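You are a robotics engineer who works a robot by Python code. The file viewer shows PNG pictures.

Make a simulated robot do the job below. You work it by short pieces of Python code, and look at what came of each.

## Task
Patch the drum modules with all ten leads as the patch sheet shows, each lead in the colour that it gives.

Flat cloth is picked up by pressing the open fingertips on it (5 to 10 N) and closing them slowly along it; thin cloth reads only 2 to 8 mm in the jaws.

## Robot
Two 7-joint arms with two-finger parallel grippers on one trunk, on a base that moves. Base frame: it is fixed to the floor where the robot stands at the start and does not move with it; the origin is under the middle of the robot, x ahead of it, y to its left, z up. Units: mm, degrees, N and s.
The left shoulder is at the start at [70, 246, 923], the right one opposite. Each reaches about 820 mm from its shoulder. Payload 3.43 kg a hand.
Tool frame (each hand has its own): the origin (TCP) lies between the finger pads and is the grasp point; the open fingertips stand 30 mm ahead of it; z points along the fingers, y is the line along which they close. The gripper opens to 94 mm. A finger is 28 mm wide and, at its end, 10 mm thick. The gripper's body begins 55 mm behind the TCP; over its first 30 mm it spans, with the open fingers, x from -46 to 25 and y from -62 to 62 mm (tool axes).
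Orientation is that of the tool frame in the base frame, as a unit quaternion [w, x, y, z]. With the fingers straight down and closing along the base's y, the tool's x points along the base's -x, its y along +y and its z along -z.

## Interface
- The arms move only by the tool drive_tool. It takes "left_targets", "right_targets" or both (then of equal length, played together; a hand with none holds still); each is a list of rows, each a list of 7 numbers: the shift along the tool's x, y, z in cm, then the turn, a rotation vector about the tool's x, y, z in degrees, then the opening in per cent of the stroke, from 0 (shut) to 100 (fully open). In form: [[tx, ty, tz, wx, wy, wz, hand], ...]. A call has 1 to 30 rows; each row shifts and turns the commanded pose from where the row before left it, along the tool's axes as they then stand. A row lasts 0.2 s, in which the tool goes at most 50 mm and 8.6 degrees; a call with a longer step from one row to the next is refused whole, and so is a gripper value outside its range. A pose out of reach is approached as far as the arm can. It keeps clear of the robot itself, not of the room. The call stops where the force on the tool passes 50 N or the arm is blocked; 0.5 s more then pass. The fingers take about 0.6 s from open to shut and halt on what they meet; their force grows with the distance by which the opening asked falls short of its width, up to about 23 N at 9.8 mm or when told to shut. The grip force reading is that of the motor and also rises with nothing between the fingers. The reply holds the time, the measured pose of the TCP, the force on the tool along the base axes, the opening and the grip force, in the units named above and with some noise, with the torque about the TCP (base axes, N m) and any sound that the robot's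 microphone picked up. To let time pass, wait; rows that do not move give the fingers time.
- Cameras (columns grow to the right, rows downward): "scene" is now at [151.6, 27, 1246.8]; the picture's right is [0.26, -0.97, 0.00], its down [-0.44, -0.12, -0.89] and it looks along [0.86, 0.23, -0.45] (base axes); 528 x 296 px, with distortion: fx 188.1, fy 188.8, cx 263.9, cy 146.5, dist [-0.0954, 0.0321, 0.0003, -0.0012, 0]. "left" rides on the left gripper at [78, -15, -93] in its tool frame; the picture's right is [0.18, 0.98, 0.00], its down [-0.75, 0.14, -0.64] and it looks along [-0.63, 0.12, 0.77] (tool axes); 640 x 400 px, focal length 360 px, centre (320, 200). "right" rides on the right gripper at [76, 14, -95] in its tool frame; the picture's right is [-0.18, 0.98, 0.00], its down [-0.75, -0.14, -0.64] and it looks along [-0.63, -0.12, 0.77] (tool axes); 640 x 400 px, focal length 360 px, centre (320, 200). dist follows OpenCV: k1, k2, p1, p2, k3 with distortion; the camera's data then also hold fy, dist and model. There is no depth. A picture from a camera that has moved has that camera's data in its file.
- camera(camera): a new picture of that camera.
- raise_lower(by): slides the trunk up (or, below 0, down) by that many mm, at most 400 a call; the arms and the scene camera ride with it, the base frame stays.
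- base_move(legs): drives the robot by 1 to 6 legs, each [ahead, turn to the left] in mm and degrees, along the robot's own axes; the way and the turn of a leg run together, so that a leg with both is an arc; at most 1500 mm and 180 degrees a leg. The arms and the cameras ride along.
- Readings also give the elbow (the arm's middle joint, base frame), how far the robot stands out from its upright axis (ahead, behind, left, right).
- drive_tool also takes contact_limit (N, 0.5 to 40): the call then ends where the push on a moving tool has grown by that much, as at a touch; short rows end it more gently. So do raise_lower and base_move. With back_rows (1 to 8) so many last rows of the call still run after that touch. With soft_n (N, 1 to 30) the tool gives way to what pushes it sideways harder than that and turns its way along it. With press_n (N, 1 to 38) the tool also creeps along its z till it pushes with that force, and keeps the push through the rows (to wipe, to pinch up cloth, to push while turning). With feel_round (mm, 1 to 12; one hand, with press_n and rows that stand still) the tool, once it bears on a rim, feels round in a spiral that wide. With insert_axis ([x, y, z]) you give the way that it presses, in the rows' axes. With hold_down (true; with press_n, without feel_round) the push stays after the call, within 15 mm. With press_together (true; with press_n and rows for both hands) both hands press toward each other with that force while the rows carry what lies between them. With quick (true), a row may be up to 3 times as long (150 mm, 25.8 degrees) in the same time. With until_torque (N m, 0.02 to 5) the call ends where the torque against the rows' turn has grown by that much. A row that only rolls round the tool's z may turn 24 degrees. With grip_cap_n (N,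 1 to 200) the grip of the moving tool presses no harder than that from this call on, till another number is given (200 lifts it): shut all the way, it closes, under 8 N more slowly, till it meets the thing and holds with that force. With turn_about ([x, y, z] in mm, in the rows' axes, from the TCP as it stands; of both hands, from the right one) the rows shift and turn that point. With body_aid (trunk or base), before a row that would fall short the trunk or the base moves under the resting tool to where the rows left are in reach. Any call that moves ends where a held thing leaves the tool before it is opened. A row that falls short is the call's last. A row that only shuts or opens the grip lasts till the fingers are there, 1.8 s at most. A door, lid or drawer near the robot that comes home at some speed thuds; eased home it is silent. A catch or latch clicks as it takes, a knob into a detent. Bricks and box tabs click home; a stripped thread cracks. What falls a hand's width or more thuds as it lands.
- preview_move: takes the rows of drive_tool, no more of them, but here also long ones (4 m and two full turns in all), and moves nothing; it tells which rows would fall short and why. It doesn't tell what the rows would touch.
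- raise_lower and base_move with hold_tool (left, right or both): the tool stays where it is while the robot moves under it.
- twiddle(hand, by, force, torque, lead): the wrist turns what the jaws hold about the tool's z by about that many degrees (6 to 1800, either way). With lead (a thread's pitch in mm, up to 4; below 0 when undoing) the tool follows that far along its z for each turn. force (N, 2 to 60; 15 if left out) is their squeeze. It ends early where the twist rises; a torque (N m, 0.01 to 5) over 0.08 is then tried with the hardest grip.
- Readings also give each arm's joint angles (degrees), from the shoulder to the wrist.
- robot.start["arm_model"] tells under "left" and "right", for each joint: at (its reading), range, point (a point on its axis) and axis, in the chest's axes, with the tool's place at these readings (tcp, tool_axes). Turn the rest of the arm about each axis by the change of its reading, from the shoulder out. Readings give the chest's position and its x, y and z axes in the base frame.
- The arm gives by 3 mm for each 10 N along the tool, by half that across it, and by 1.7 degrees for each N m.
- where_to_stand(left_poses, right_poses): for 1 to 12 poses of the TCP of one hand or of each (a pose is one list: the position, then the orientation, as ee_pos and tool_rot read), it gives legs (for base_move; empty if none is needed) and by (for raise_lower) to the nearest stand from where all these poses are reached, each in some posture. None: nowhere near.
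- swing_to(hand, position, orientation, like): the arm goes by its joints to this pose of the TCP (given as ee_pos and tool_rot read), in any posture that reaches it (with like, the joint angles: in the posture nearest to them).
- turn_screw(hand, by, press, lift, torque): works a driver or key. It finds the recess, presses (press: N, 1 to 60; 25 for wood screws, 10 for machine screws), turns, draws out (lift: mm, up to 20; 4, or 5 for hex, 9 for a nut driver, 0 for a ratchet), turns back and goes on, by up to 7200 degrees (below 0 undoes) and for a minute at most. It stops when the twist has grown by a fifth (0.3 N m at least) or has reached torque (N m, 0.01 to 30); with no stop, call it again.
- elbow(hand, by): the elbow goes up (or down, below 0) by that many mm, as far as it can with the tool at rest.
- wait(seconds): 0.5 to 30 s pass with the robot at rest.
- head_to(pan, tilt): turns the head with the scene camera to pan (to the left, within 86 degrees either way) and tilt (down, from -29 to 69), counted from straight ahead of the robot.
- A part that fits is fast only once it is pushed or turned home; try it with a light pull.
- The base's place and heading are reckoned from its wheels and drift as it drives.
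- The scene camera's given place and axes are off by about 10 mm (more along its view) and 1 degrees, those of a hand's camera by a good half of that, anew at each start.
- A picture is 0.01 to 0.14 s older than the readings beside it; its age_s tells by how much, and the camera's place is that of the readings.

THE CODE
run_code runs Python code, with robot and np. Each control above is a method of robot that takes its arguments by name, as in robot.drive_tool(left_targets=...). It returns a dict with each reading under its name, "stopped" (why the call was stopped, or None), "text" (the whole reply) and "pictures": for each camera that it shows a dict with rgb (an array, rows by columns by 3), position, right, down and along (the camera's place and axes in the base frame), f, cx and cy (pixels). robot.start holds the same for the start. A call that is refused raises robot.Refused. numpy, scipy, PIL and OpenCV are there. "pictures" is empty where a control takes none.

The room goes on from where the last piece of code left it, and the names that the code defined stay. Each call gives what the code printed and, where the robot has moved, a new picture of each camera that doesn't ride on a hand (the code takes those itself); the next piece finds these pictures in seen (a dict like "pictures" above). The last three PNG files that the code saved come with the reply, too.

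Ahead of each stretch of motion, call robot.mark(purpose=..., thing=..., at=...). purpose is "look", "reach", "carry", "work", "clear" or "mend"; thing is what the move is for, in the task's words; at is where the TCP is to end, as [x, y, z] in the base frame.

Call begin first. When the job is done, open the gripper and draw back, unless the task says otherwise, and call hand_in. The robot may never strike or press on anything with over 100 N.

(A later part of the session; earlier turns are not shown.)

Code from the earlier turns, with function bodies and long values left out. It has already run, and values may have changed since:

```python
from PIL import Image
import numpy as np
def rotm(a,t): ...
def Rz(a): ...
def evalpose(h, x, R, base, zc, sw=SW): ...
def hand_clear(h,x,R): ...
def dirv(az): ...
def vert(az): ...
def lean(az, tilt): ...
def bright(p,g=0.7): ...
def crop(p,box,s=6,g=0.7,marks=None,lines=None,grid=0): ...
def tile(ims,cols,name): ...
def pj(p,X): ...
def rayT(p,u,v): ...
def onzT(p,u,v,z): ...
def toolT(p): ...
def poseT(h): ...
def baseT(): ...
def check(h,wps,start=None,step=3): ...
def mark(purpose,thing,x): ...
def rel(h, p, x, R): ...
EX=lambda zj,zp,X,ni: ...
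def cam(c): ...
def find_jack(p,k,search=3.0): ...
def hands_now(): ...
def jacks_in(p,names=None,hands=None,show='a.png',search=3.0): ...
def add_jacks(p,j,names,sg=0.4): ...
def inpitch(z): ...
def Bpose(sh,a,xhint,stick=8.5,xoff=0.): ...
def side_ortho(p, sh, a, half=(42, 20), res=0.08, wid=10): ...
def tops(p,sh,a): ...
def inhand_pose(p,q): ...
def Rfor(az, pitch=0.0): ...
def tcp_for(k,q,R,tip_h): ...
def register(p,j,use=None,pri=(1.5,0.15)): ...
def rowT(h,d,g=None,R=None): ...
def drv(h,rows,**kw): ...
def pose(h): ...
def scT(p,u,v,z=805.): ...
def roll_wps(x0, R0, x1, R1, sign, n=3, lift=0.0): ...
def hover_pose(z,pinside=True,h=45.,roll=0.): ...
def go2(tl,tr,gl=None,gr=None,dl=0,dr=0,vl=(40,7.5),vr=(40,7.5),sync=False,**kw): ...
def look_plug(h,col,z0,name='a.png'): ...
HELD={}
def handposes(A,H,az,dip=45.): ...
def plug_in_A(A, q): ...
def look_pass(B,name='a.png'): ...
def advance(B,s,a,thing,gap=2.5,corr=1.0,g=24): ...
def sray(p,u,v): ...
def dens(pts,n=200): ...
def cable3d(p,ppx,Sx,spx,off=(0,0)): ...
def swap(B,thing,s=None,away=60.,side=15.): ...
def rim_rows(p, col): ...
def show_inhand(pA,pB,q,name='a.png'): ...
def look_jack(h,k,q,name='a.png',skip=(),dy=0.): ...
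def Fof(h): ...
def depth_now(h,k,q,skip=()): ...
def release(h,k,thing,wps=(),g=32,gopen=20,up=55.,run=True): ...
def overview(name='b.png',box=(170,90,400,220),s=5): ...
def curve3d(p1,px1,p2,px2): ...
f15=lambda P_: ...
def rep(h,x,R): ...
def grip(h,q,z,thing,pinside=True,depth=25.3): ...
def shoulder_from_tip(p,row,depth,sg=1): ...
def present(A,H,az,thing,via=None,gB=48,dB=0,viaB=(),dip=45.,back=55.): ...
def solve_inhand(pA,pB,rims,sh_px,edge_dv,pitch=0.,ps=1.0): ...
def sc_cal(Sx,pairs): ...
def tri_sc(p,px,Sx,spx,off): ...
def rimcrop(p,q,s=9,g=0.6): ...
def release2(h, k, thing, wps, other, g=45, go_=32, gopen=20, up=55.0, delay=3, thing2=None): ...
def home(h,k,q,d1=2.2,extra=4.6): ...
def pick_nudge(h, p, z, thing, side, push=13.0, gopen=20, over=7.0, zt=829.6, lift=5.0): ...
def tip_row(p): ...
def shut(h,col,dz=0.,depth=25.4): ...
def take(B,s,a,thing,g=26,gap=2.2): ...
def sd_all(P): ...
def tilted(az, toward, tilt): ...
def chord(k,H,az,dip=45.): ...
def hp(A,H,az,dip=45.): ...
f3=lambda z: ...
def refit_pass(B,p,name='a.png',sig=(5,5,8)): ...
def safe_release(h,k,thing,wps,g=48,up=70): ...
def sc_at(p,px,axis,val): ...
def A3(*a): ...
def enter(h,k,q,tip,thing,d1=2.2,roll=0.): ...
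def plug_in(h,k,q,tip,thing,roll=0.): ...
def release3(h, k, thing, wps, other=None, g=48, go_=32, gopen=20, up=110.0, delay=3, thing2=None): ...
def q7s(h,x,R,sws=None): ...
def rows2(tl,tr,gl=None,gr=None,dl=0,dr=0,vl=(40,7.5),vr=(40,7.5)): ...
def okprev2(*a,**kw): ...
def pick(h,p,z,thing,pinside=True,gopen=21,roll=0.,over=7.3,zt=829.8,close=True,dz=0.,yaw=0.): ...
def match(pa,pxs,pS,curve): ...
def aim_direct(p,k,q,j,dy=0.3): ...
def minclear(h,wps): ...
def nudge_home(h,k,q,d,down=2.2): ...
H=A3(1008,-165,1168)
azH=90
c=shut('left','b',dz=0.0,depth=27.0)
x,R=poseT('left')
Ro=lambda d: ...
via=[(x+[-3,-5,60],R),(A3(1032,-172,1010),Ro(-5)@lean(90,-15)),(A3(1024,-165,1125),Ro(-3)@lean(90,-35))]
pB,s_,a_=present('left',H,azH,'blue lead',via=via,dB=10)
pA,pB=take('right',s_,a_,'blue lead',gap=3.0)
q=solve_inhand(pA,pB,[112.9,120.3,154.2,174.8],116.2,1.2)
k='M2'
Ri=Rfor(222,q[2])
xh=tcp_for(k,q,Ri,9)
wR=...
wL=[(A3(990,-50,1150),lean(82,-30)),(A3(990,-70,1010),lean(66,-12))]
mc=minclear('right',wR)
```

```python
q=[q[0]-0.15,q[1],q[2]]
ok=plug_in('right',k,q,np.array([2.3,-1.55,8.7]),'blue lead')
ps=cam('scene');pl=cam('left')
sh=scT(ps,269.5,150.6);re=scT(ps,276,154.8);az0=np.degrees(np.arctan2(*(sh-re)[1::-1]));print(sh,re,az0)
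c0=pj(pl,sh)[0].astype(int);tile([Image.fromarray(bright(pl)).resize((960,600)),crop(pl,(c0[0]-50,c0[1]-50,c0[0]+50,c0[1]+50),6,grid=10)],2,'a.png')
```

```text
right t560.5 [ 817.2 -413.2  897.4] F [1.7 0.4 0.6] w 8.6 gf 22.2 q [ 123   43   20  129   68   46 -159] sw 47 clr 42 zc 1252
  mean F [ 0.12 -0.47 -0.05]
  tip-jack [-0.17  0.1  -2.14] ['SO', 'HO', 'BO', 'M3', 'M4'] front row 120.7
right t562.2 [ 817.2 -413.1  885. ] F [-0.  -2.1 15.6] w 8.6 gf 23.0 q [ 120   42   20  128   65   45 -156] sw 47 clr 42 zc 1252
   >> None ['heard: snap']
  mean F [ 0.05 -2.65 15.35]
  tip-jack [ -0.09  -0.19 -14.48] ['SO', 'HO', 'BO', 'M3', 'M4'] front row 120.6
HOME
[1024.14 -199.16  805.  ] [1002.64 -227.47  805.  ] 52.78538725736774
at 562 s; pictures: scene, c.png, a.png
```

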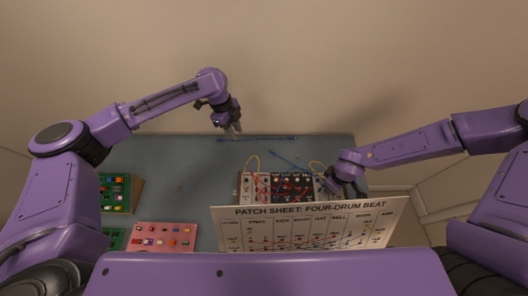

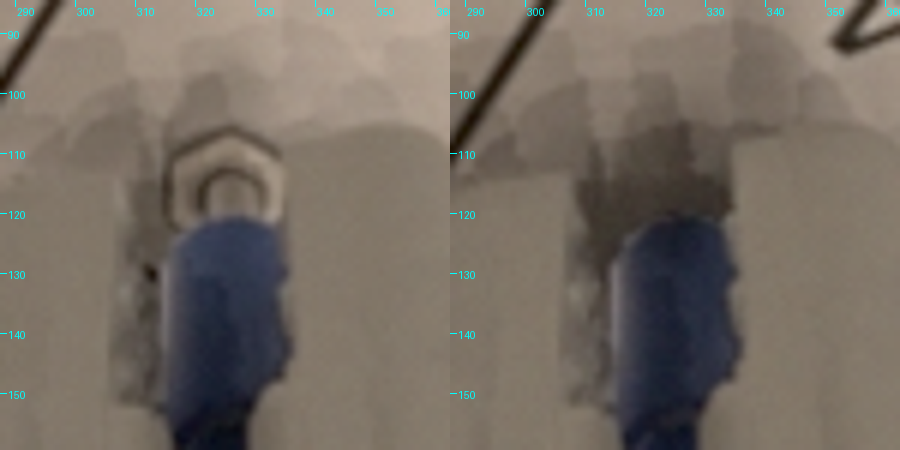

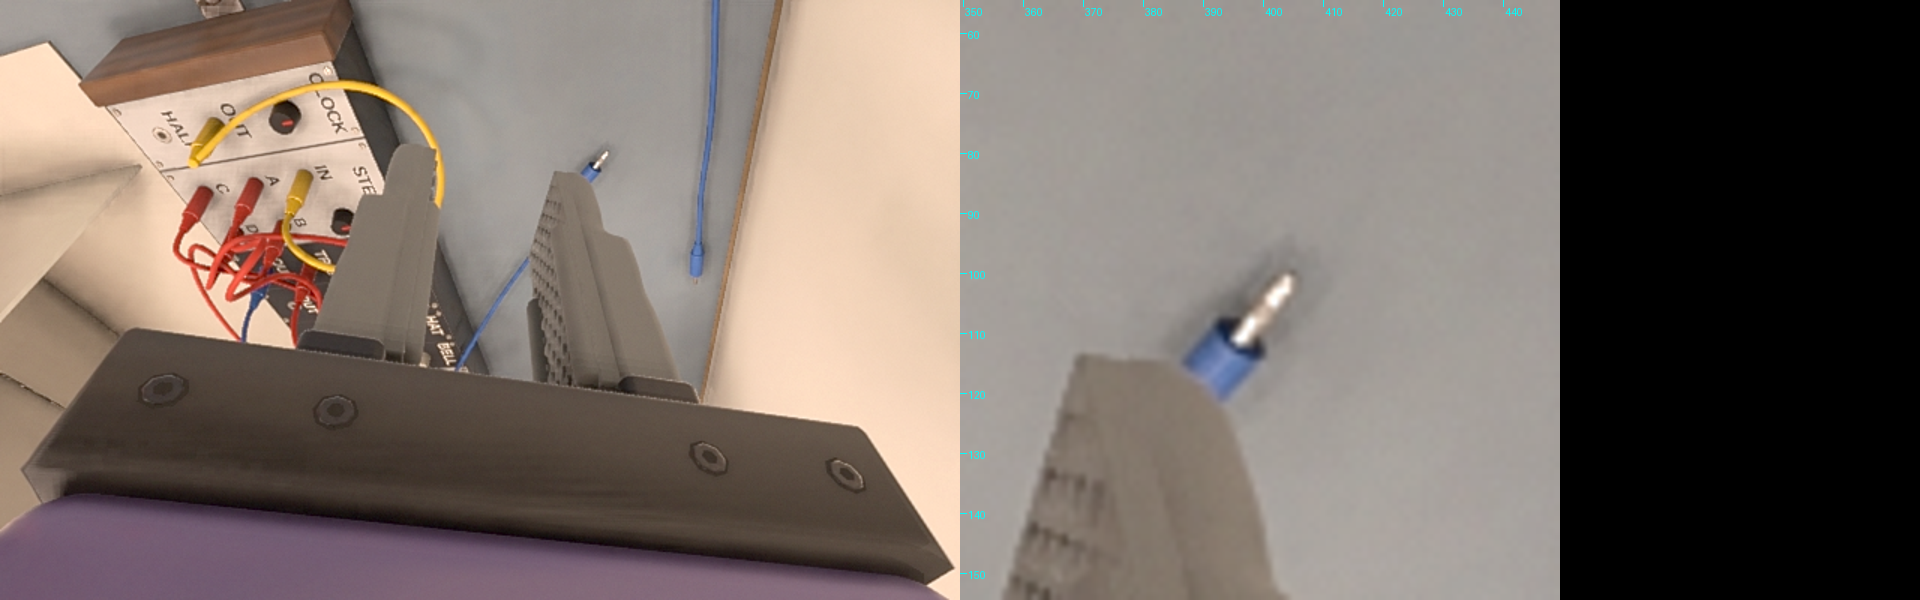

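```python
s1=onzT(pl,396,110.5,804.8);t1=onzT(pl,404.5,100.5,804.8);az0=np.degrees(np.arctan2(*(t1-s1)[1::-1]));print(s1,t1,az0)
z0=[s1[0],s1[1],49];xL,RL=hover_pose(z0,h=50);print(q7s('left',xL-[0,0,50],RL),hand_clear('left',xL,RL))
def q6s(h,x,R,sw0=58):
    b,zc=baseT();e=evalpose(h,np.array(x,float),R,b,zc)
    if e is None: return '--'
    Q,sw,m,c,El=e;Q=np.degrees(Q);ok=(abs(sw-sw0)<4)&(Q[:,0]>0)
    return [np.round(Q[i]).astype(int).tolist() for i in np.where(ok)[0]][:2]
for H,azH,dip in (((935,-220,1020),62,45),((935,-220,1020),66,45),((935,-220,1020),66,52),((935,-220,1020),66,38),((940,-228,1025),62,52)):
    a,(xA,RA),(xB,RB)=hp('left',H,azH,dip);print(H,azH,dip,round(chord('M2',H,azH,dip)),q6s('right',xB,RB),round(hand_clear('left',xA,RA)),round(hand_clear('left',xA-60*RA[:,2]+15*a,RA)))
```

```text
[1019.22 -204.36  804.8 ] [1027.83 -194.37  804.8 ] 49.22149745670093
-119:-55(c37 m19) -102:-55(c41 m20) -84:-56(c41 m19) -66:-60(c41 m16) -48:-65(c41 m11) -29:-72(c41 m5) 28.17195448492521
(935, -220, 1020) 62 45 260 [[125, 47, 40, 128, -99, -16, -153], [125, 47, 40, 128, 73, 16, 19]] 49 24
(935, -220, 1020) 66 45 261 [[125, 47, 40, 126, 92, 16, -3]] 59 38
(935, -220, 1020) 66 52 265 [[124, 44, 44, 124, -74, -26, -171], [124, 44, 44, 124, 93, 26, -5]] 52 29
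(935, -220, 1020) 66 38 256 [[124, 49, 36, 127, 90, 5, 0]] 67 47
(940, -228, 1025) 62 52 265 [[126, 45, 43, 125, -79, -27, -163], [126, 45, 43, 125, 87, 27, 3]] 36 10
at 562 s; pictures: none, as the robot has not moved
```

```python
H=A3(931,-222,1017);azH=67;dip=50.;print(chord('M2',H,azH,dip))
a,(xA,RA),(xB,RB)=hp('left',H,azH,dip)
xr,Rr=poseT('right');w0=(A3(870,-385,1058),vert(203))
wR=[(xr+[0,0,60],Rr),(xr+[22,10,125],Rr@Rz(6)),w0]+roll_wps(*w0,xB-105*a+[5,0,10],RB,+1,n=3,lift=15)
wL=[(xL+[-4,20,55],vert(54)),(xL,RL)]
mc=minclear('right',wR);print(mc,minclear('left',wL))
if mc[0]>24:
  r=release3('right','M2','blue lead',wR,wL,delay=16,thing2='blue lead (second plug)')
  pP,zP=look_plug('left','b',z0);ps=overview()
```

```text
258.66356170826117
(np.float64(39.3), 9, 49) (np.float64(28.2), 14, 15)
right preview: every row is in reach
left preview: every row is in reach
right t568.5 [ 901.1 -307.9 1138.8] F [ 0.5 -0.9 -0.1] w 44.4 gf 0.1 q [150  60  32 131 114  39 -33] sw 65 clr 116 zc 1252
left t568.5 [1026.6 -202.   880.3] F [0.6 0.2 0.3] w 29.8 gf 0.1 q [ 72   0  85  52 -75 -90 -50] sw -94 clr 36 zc 1252
plug [1019.19 -207.6    50.55] rms 0.121 moved [-0.02 -3.24  1.55]
at 568 s; pictures: scene, a.png, b.png
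```

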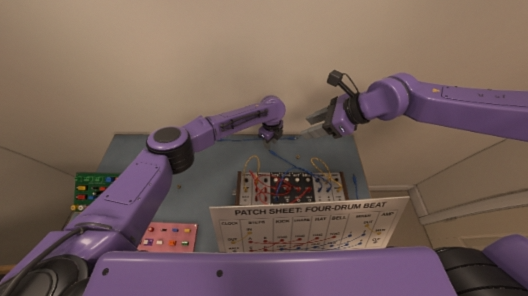

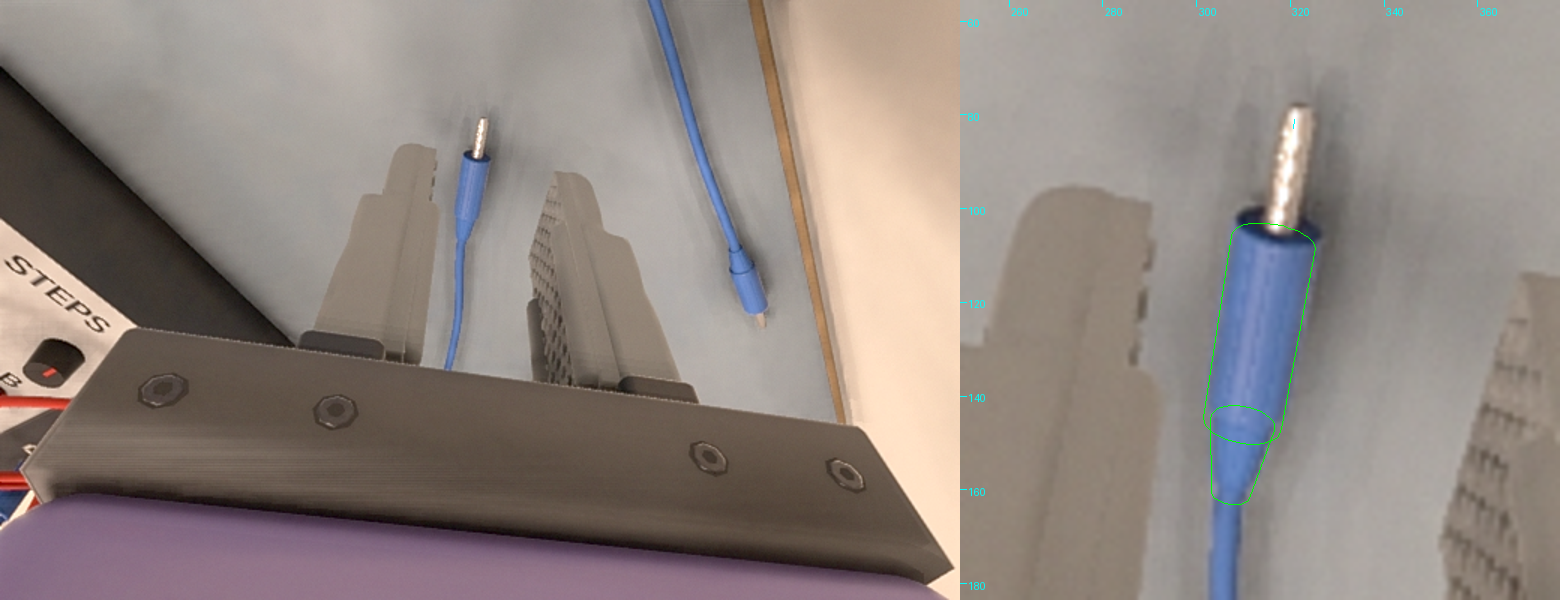

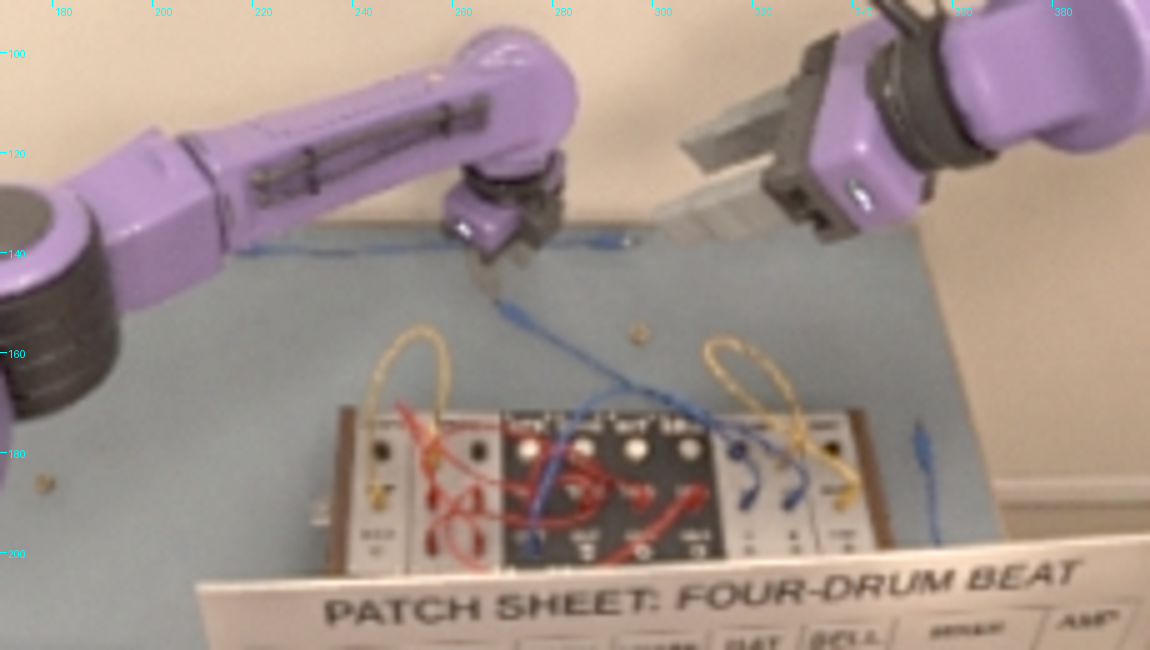

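```python
pP,zP=look_plug('left','b',zP);zP2=zP+np.r_[dirv(zP[2])[:2]*0.8,0]
c=pick('left',pP,zP2,'blue lead',gopen=22,over=7.3)
tip_row(c).save('c.png')
```

```text
plug [1019.21 -207.62   50.46] rms 0.121 moved [ 0.02 -0.02 -0.09]
left t569.9 [1022.9 -200.7  830.8] F [0. 0. 0.] w 20.6 gf 0.0 q [ 67  -3  84  44 -79 -84 -55] sw -96 clr 39 zc 1252
in hand [-7.26 -0.4  25.6 ] axis [ 1.    0.01 -0.01] rms 0.172
left t570.9 [1024.4 -200.2  831.4] F [-1.3 -0.  -0.6] w 8.8 gf 22.8 q [ 67  -4  84  43 -79 -84 -55] sw -96 clr 38 zc 1252
at 571 s; pictures: scene, a.png, c.png
```

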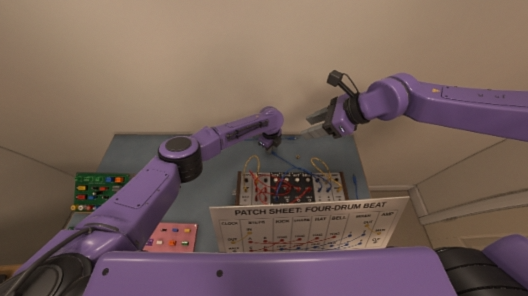

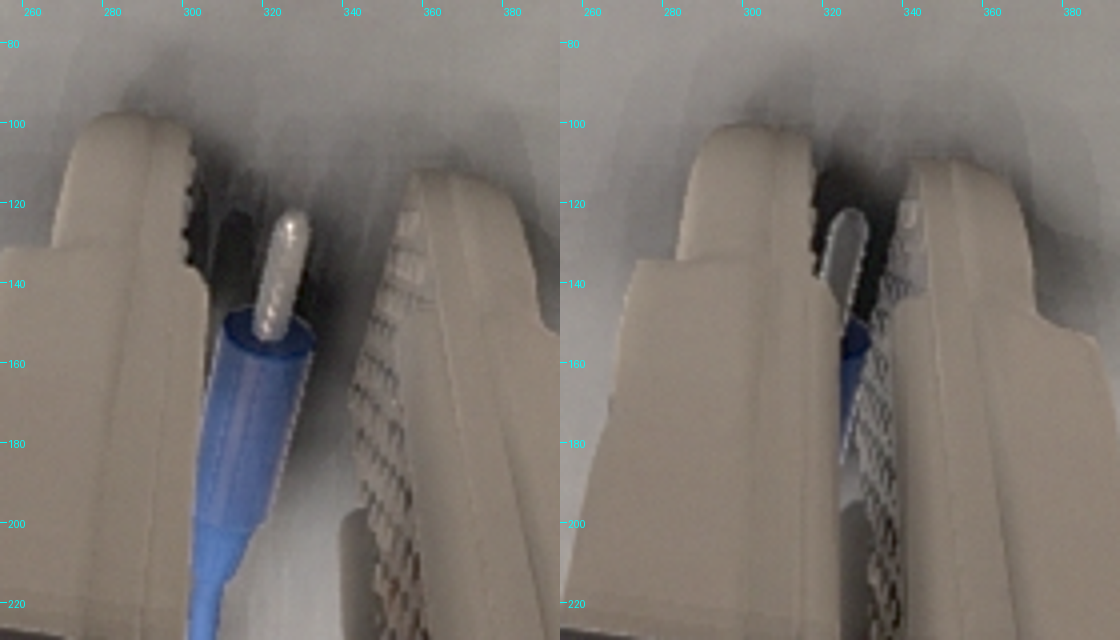

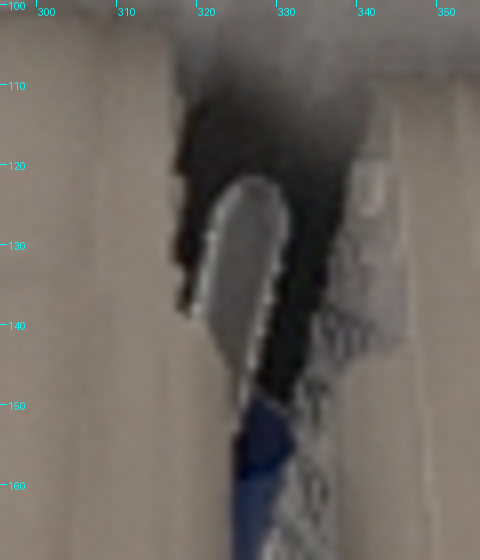

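```python
HELD['left']['s']=np.array([shoulder_from_tip(c,121.3,26.0),0,26.0]);print(HELD['left'])
x,R=poseT('left')
pB,s_,a_=present('left',H,azH,'blue lead',via=[(x+[-8,-6,45],R)],dB=4,dip=dip);ps=overview()
```

```text
{'s': array([-5.11,  0.  , 26.  ]), 'sg': 1, 'col': 'b'}
left preview: every row is in reach
right preview: every row is in reach
left t573.5 [ 938.7 -201.6 1029.1] F [ 0.   0.1 -0.8] w 8.8 gf 23.6 q [ 65  30 106  89 -45 -80 -43] sw -108 clr 68 zc 1254
right t573.5 [ 905.8 -277.8 1088.1] F [-0.5 -0.6  0. ] w 44.4 gf 0.1 q [140  50  32 130 112  25 -24] sw 57 clr 115 zc 1254
offset [0.51 0.17] rms 0.072 in taker [ 0.23  0.41 94.81] [ 0. -0.  1.]
at 574 s; pictures: scene, a.png, b.png
```

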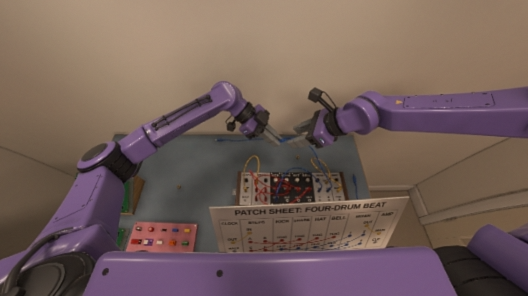

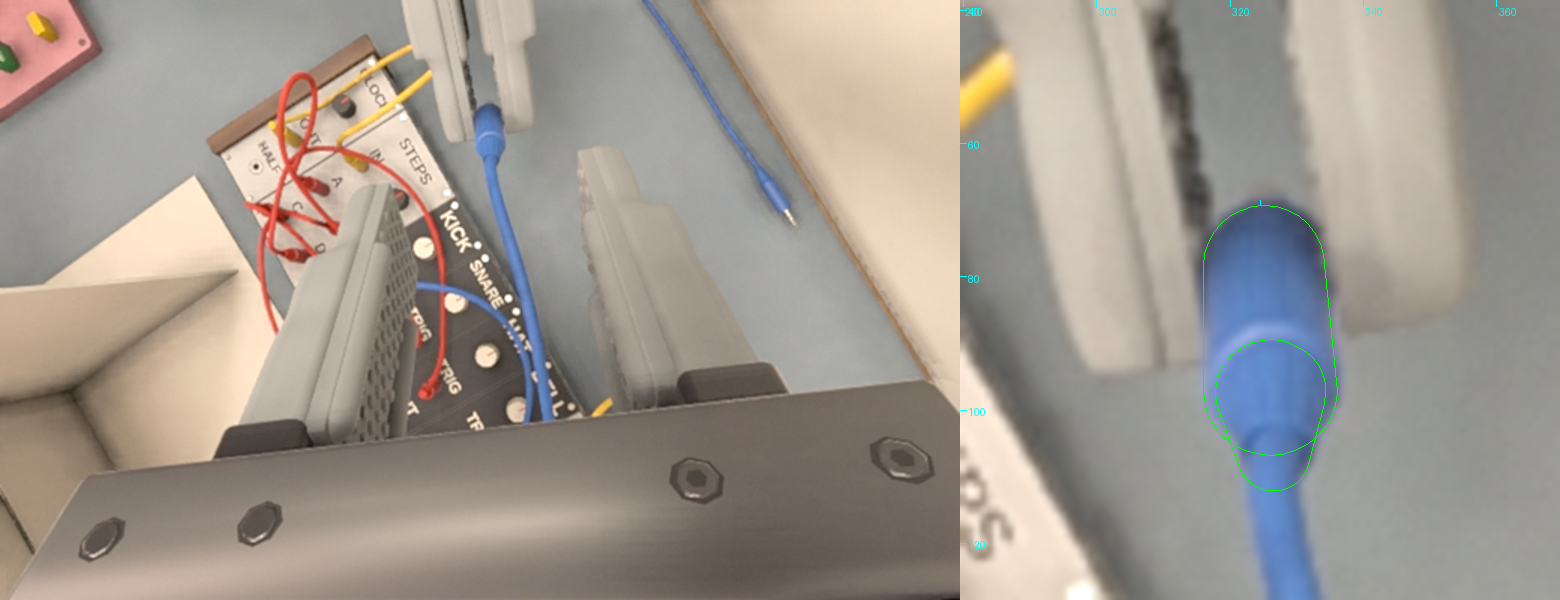

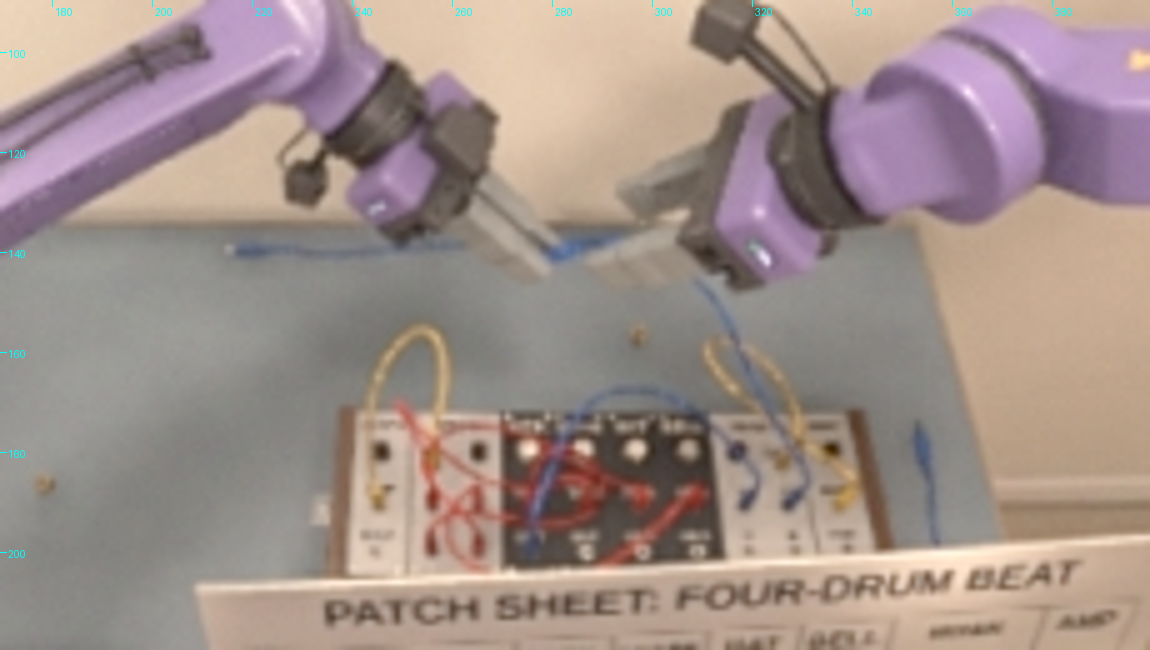

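```python
pA,pB=take('right',s_,a_,'blue lead',gap=3.0)
```

```text
right t574.8 [ 920.3 -245.4 1046.9] F [ 0.2  0.2 -0.9] w 24.8 gf 0.1 q [132  38  33 124 113  14 -16] sw 50 clr 109 zc 1253
offset [-0.11  1.21] rms 0.088 in taker [-1.45 -0.47 40.73] [0. 0. 1.]
right t575.7 [ 920.7 -245.9 1047.9] F [ 0.2 -1.6  0.8] w 8.8 gf 23.1 q [132  38  33 124 113  14 -16] sw 50 clr 109 zc 1253
left t577.7 [ 959.9 -150.9 1057.3] F [ 0.3 -0.1  0. ] w 30.2 gf 0.1 q [ 67  35 109  88 -37 -87 -44] sw -107 clr 46 zc 1252
right t577.7 [ 920.7 -245.9 1047.9] F [-0.4 -1.   0. ] w 8.8 gf 23.0 q [132  38  33 124 113  14 -16] sw 50 clr 108 zc 1252
(np.float64(121.23609992206893), 326)
A finger marks [[298.32053506256534, 145.5270785578077], [330.5511346784615, 150.79173520623038], [300.46212878885257, 121.51189910118744], [329.5134095157806, 126.49095567669264]] A shoulder [318.13 119.21] B rims [112.19 119.4  153.16 173.07]
at 578 s; pictures: scene, b.png, a.png
```

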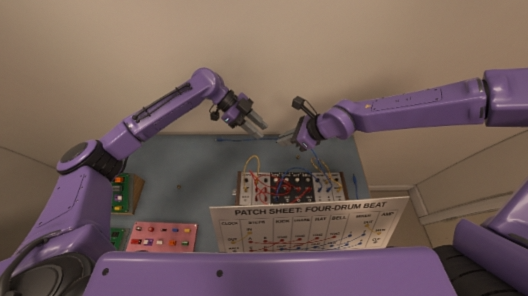

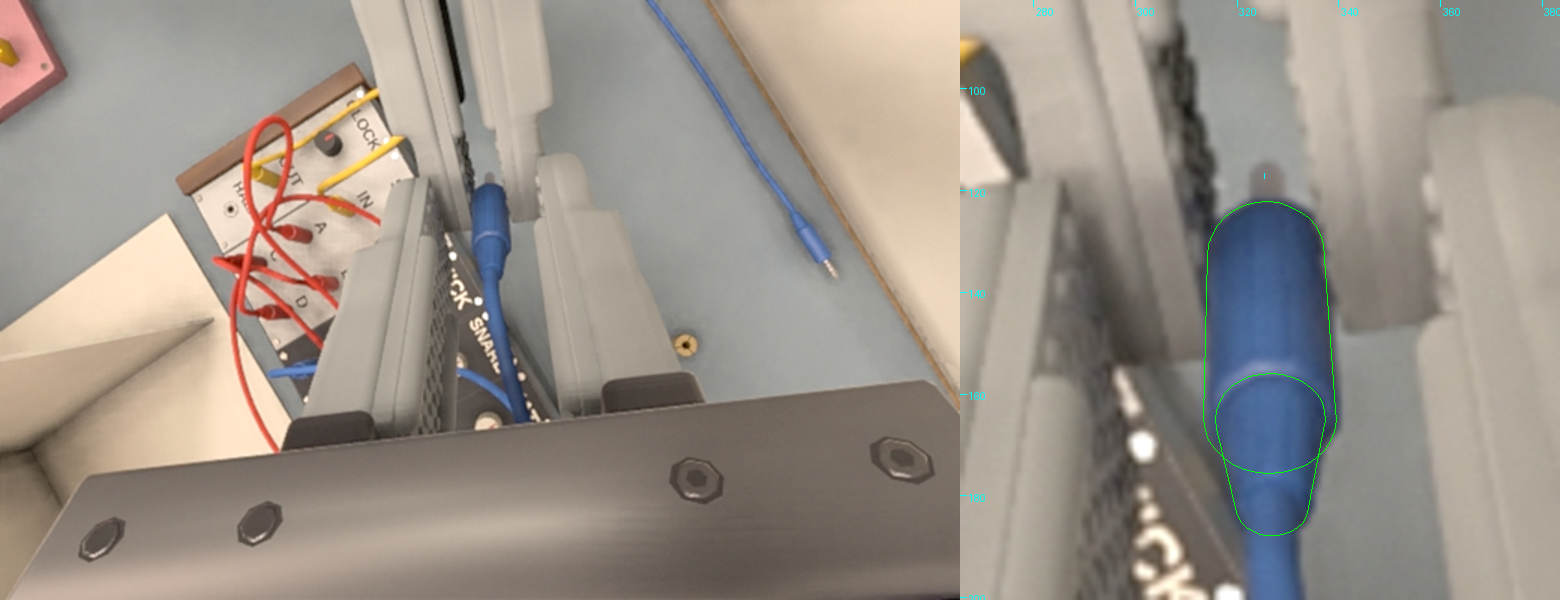

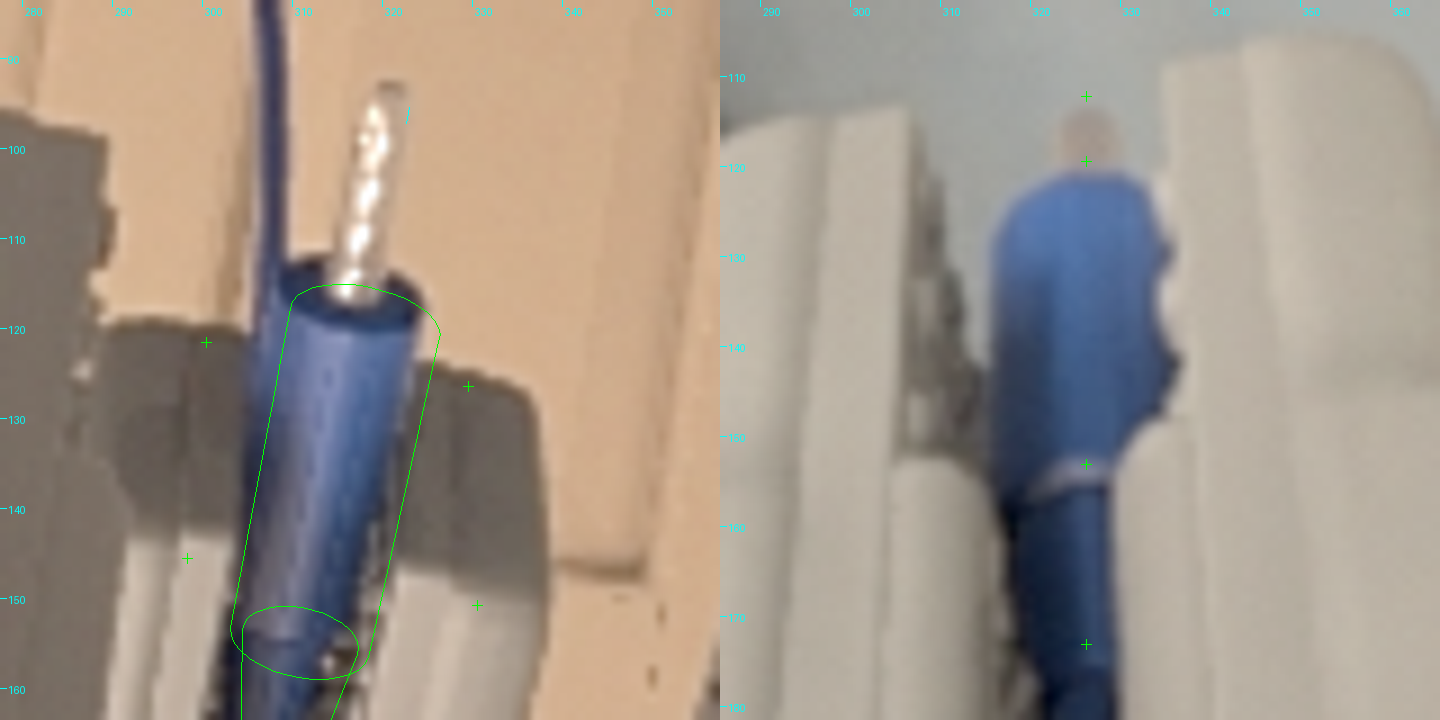

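```python
q=solve_inhand(pA,pB,[112.9,120.6,155.2,175.5],116.0,-2.7)
k='BO';Ri=Rfor(172,q[2]);xh=tcp_for(k,q,Ri,9)
wR=[(A3(900,-285,1062),tilted(115,67,20)),(A3(862,-326,1050),tilted(160,150,6)),(A3(815,-339,1003),tilted(172,180,9)),(xh+[3,0,48],tilted(172,180,5)),(xh+[0,0,22],tilted(172,180,2)),(xh,Ri)]
print(minclear('right',wR),hand_clear('right',xh-[0,0,24],Ri))
def rake_pose(ue,v,roll,h=1.0):
    # ue: u of the near finger's outer lower edge; fingers shut
    R=rotm(dirv(90),np.radians(-roll))@vert(90)
    return A3(ue,v,800+h)-R@A3(0,-10,30),R
xk,Rk=rake_pose(1096,28,33);print(xk,Rk[:,2],Rk[:,1],hand_clear('left',xk,Rk),q7s('left',xk,Rk))
xL=xk-Rk[:,2]*50
wL=[(A3(990,-40,1010),rotm(dirv(90),np.radians(-15))@lean(82,-18)),(xk-Rk[:,2]*95,Rk),(xL,Rk)]
print(minclear('left',wL));check('left',wL)
# the gripper's own body, from its picture
pl=cam('left');xt,Rt=toolT(pl)
for px in ((87,219),(573,285)):
    o,d=rayT(pl,*px);o=Rt.T@(o-xt);d=Rt.T@d;print(np.round(o+d*(-55-o[2])/d[2],1))
okprev2(wL,wR,dl=6,vr=(30,7.5))
```

```text
in hand [-0.53 40.52  0.7 ] res [ 0.06  0.15 -0.07 -0.24  0.07  0.7 ]
(np.float64(26.6), 33, 38) 42.587056951679955
[1088.05   28.    831.61] [ 0.54 -0.   -0.84] [ 0.84 -0.    0.54] 12.976513907890421 -119:-25(c80 m24) -102:-16(c80 m33) -84:-6(c80 m37) -66:2(c80 m40) -48:13(c80 m41) -29:27(c80 m37)
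(np.float64(40.2), 22, 23)
0 [ 962. -142. 1053.] hand 47 swivel ik (-120, 18) clear (-120, 18) maxc 54
3 [ 978.  -85. 1029.] hand 78 swivel ik (-120, 18) clear (-120, 18) maxc 88
6 [997. -29. 994.] hand 77 swivel ik (-120, 18) clear (-120, 18) maxc 118
9 [1033.   23.  919.] hand 66 swivel ik (-120, 18) clear (-120, 18) maxc 132
11 [1061.   28.  874.] hand 40 swivel ik (-120, 18) clear (-120, 18) maxc 108
[ 23.3 -47.2 -55. ]
[ 23.4  47.2 -55. ]
preview2: every row is in reach
at 578 s; pictures: scene
```

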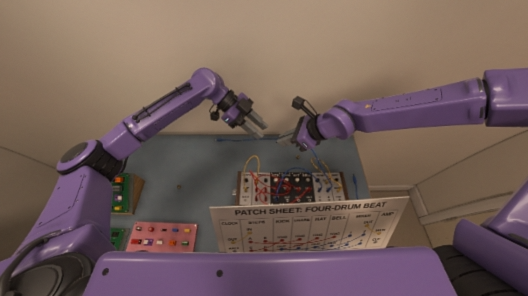

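```python
for px in ((87,219),(573,285),(15,313),(635,378),(28,338),(620,385)):
    o,d=rayT(pl,*px);o=Rt.T@(o-xt);d=Rt.T@d;print(px,np.round(o+d*(23.4-o[0])/d[0],1))
im=crop(pl,(0,200,640,400),2.4,grid=20)
pr=cam('right');ps=cam('scene')
tile([im,Image.fromarray(bright(pr)).resize((960,600)),crop(ps,(205,85,345,165),8,grid=10)],1,'a.png')
```

```text
(87, 219) [ 23.4 -47.2 -55.1]
(573, 285) [ 23.4  47.1 -55. ]
(15, 313) [ 23.4 -47.4 -73.8]
(635, 378) [ 23.4  47.3 -73.7]
(28, 338) [ 23.4 -43.9 -77. ]
(620, 385) [ 23.4  43.5 -75.2]
at 578 s; pictures: a.png
```

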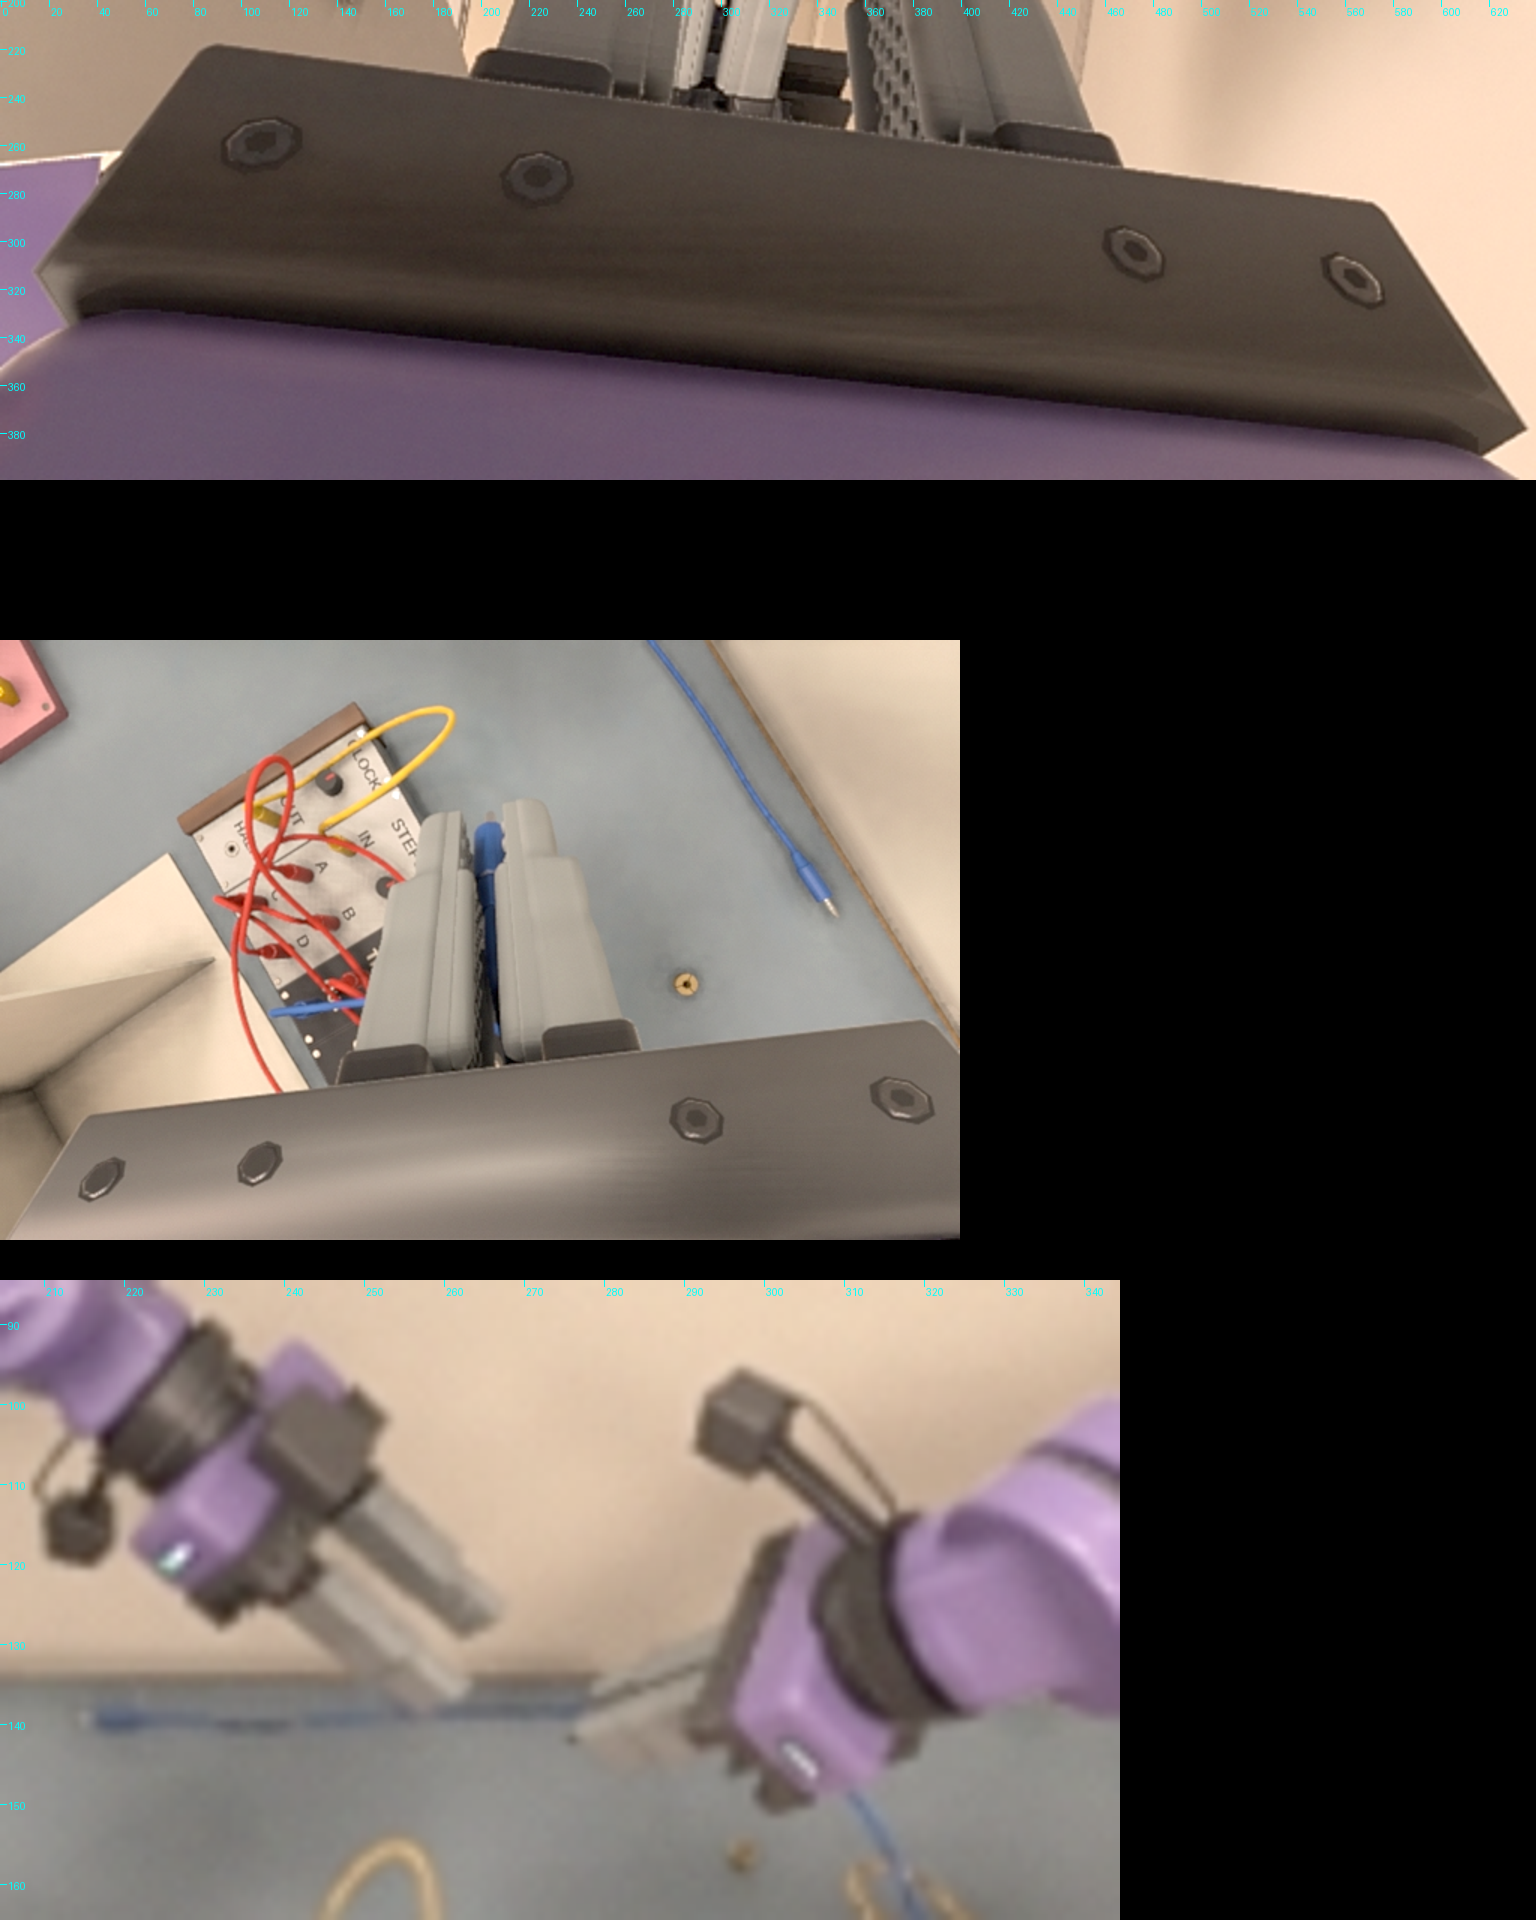

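```python
def edge_pose(ue,v,roll,w,h=0.7,az=90.):
    # ue: u of the near finger's outer lower edge, w: opening in mm
    R=rotm(dirv(az),np.radians(-roll))@vert(az)
    return A3(ue,v,800+h)-R@A3(0,-10-w/2,30),R
xk,Rk=edge_pose(1084.5-16,45.5,17,16);print(xk,q7s('left',xk,Rk))
xL=xk-Rk[:,2]*52+[-6,0,0]
wL=[(A3(995,-30,1015),rotm(dirv(90),np.radians(-10))@lean(82,-18)),(xL-Rk[:,2]*45,Rk),(xL,Rk)]
print(minclear('left',wL))
if okprev2(wL,wR,dl=4,vr=(30,7.5)):
    mark('carry','blue lead',xh)
    go2(wL,wR,gl=30,gr=0,dl=4,vr=(30,7.5))
    pJ,tip,j=look_jack('right',k,q,dy=0.2);rimcrop(pJ,q).save('c.png');ps=overview()
    if k in j: print(aim_direct(pJ,k,q,j,0.2))
```

```text
[1076.94   45.5   834.65] -119:-31(c43 m22) -102:-27(c43 m43) -84:-25(c43 m59) -66:-24(c43 m55) -48:-26(c43 m48) -29:-32(c43 m38)
(np.float64(23.0), 22, 23)
preview2: every row is in reach
left t582.3 [1056.2   45.6  882.9] F [-0.5 -0.9 -0.1] w 27.9 gf 0.0 q [  66   43   93   86 -100  -74  -21] sw -93 clr 62 zc 1253
right t582.3 [ 783.3 -339.5  906.7] F [-0.2 -0.5 -0.3] w 8.8 gf 23.2 q [122  26  26 134  66  42 -85] sw 43 clr 31 zc 1253
{'SO': ([-0.5, 1.1], 1.37), 'HO': ([-0.5, 1.5], 1.28), 'M3': ([-0.5, 1.8], 0.61), 'M4': ([-0.2, 1.9], 0.59), 'CUE': ([-0.3, 2.1], 0.61)}
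aim BO [-0.8  1.4] 1.04
used ['SO', 'HO', 'M3', 'M4', 'CUE', 'BO'] e [ 0.07 -1.42  0.8   0.01 -0.01 -0.06] rms 0.28 tip-jack [-0.68 -0.18  6.99] axis [-0.    0.01 -1.  ] front row 121.2 model [112.9 120.6 155.1 175.3]
[ 0.03 -0.11  6.18]
at 582 s; pictures: scene, a.png, c.png, b.png
```

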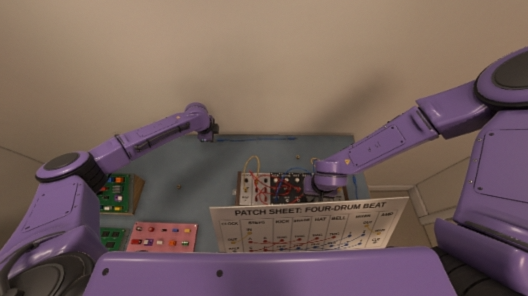

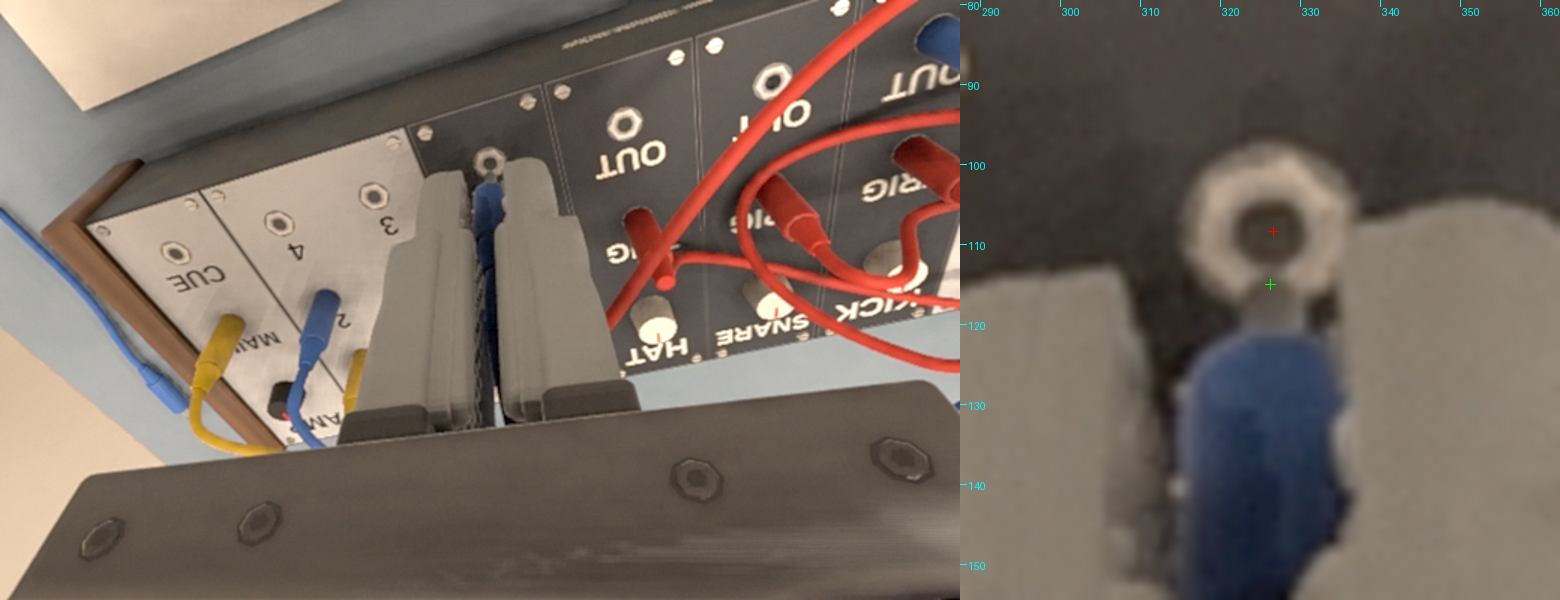

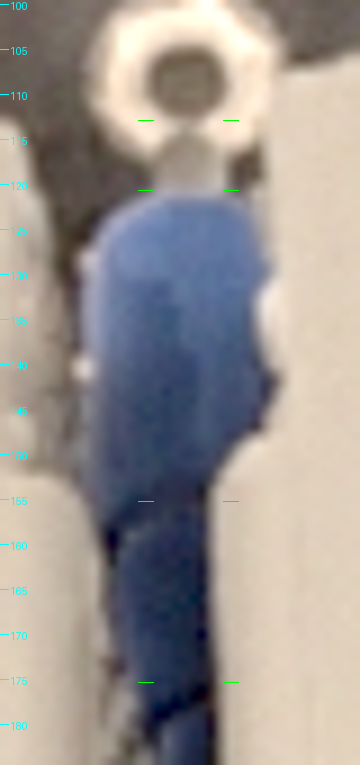

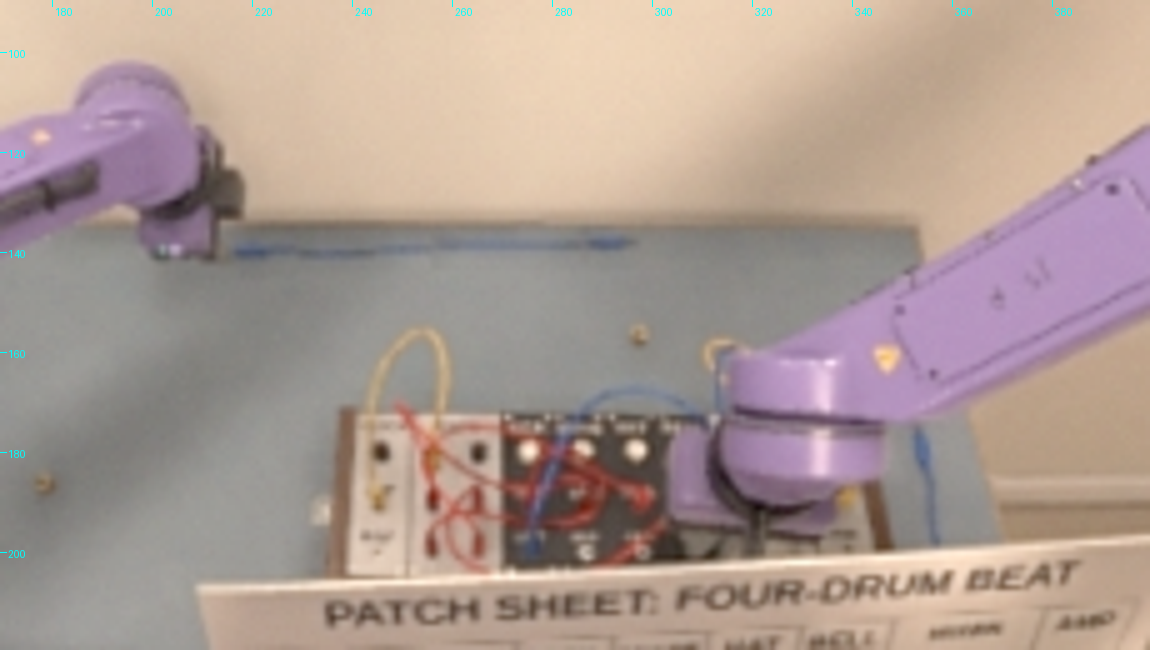

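```python
x,R=poseT('right');s=q7s('right',x-[0,0,22],R);print(s)
b,zc=baseT();Q,sw,m,c_,El=evalpose('right',x-[0,0,22],R,b,zc);cmin=c_[(abs(sw-43)<7)].min();print(cmin)
if cmin>15:
    q=[q[0]-0.2,q[1],q[2]]
    ok=plug_in('right',k,q,np.array([-0.1,-0.1,6.6]),'blue lead')
    pP,zP=look_plug('left','b',[1084,39,90])
```

```text
18:-58(c33 m11) 36:-75(c34 m11) 54:-88(c29 m11) 72:-101(c12 m11)
32.31977993439132
right t583.7 [ 784.2 -339.2  898.7] F [-0.1  0.1  0.8] w 8.8 gf 23.6 q [120  26  26 133  64  42 -84] sw 43 clr 33 zc 1253
  mean F [0.09 0.01 0.03]
  tip-jack [ 0.43  0.02 -1.52] ['SO', 'HO', 'M3', 'M4', 'CUE'] front row 121.8
right t585.4 [ 782.9 -339.1  886.1] F [-1.1 -2.8 13.8] w 8.8 gf 23.1 q [117  25  26 132  61  42 -81] sw 43 clr 37 zc 1253
   >> None ['heard: snap']
  mean F [-0.35 -1.78 14.03]
  tip-jack [ -0.1   -0.3  -14.16] ['SO', 'HO', 'M4', 'CUE'] front row 121.3
HOME
plug [1085.03   39.58   90.91] rms 0.124 moved [1.03 0.58 0.91]
at 585 s; pictures: scene, c.png, a.png
```

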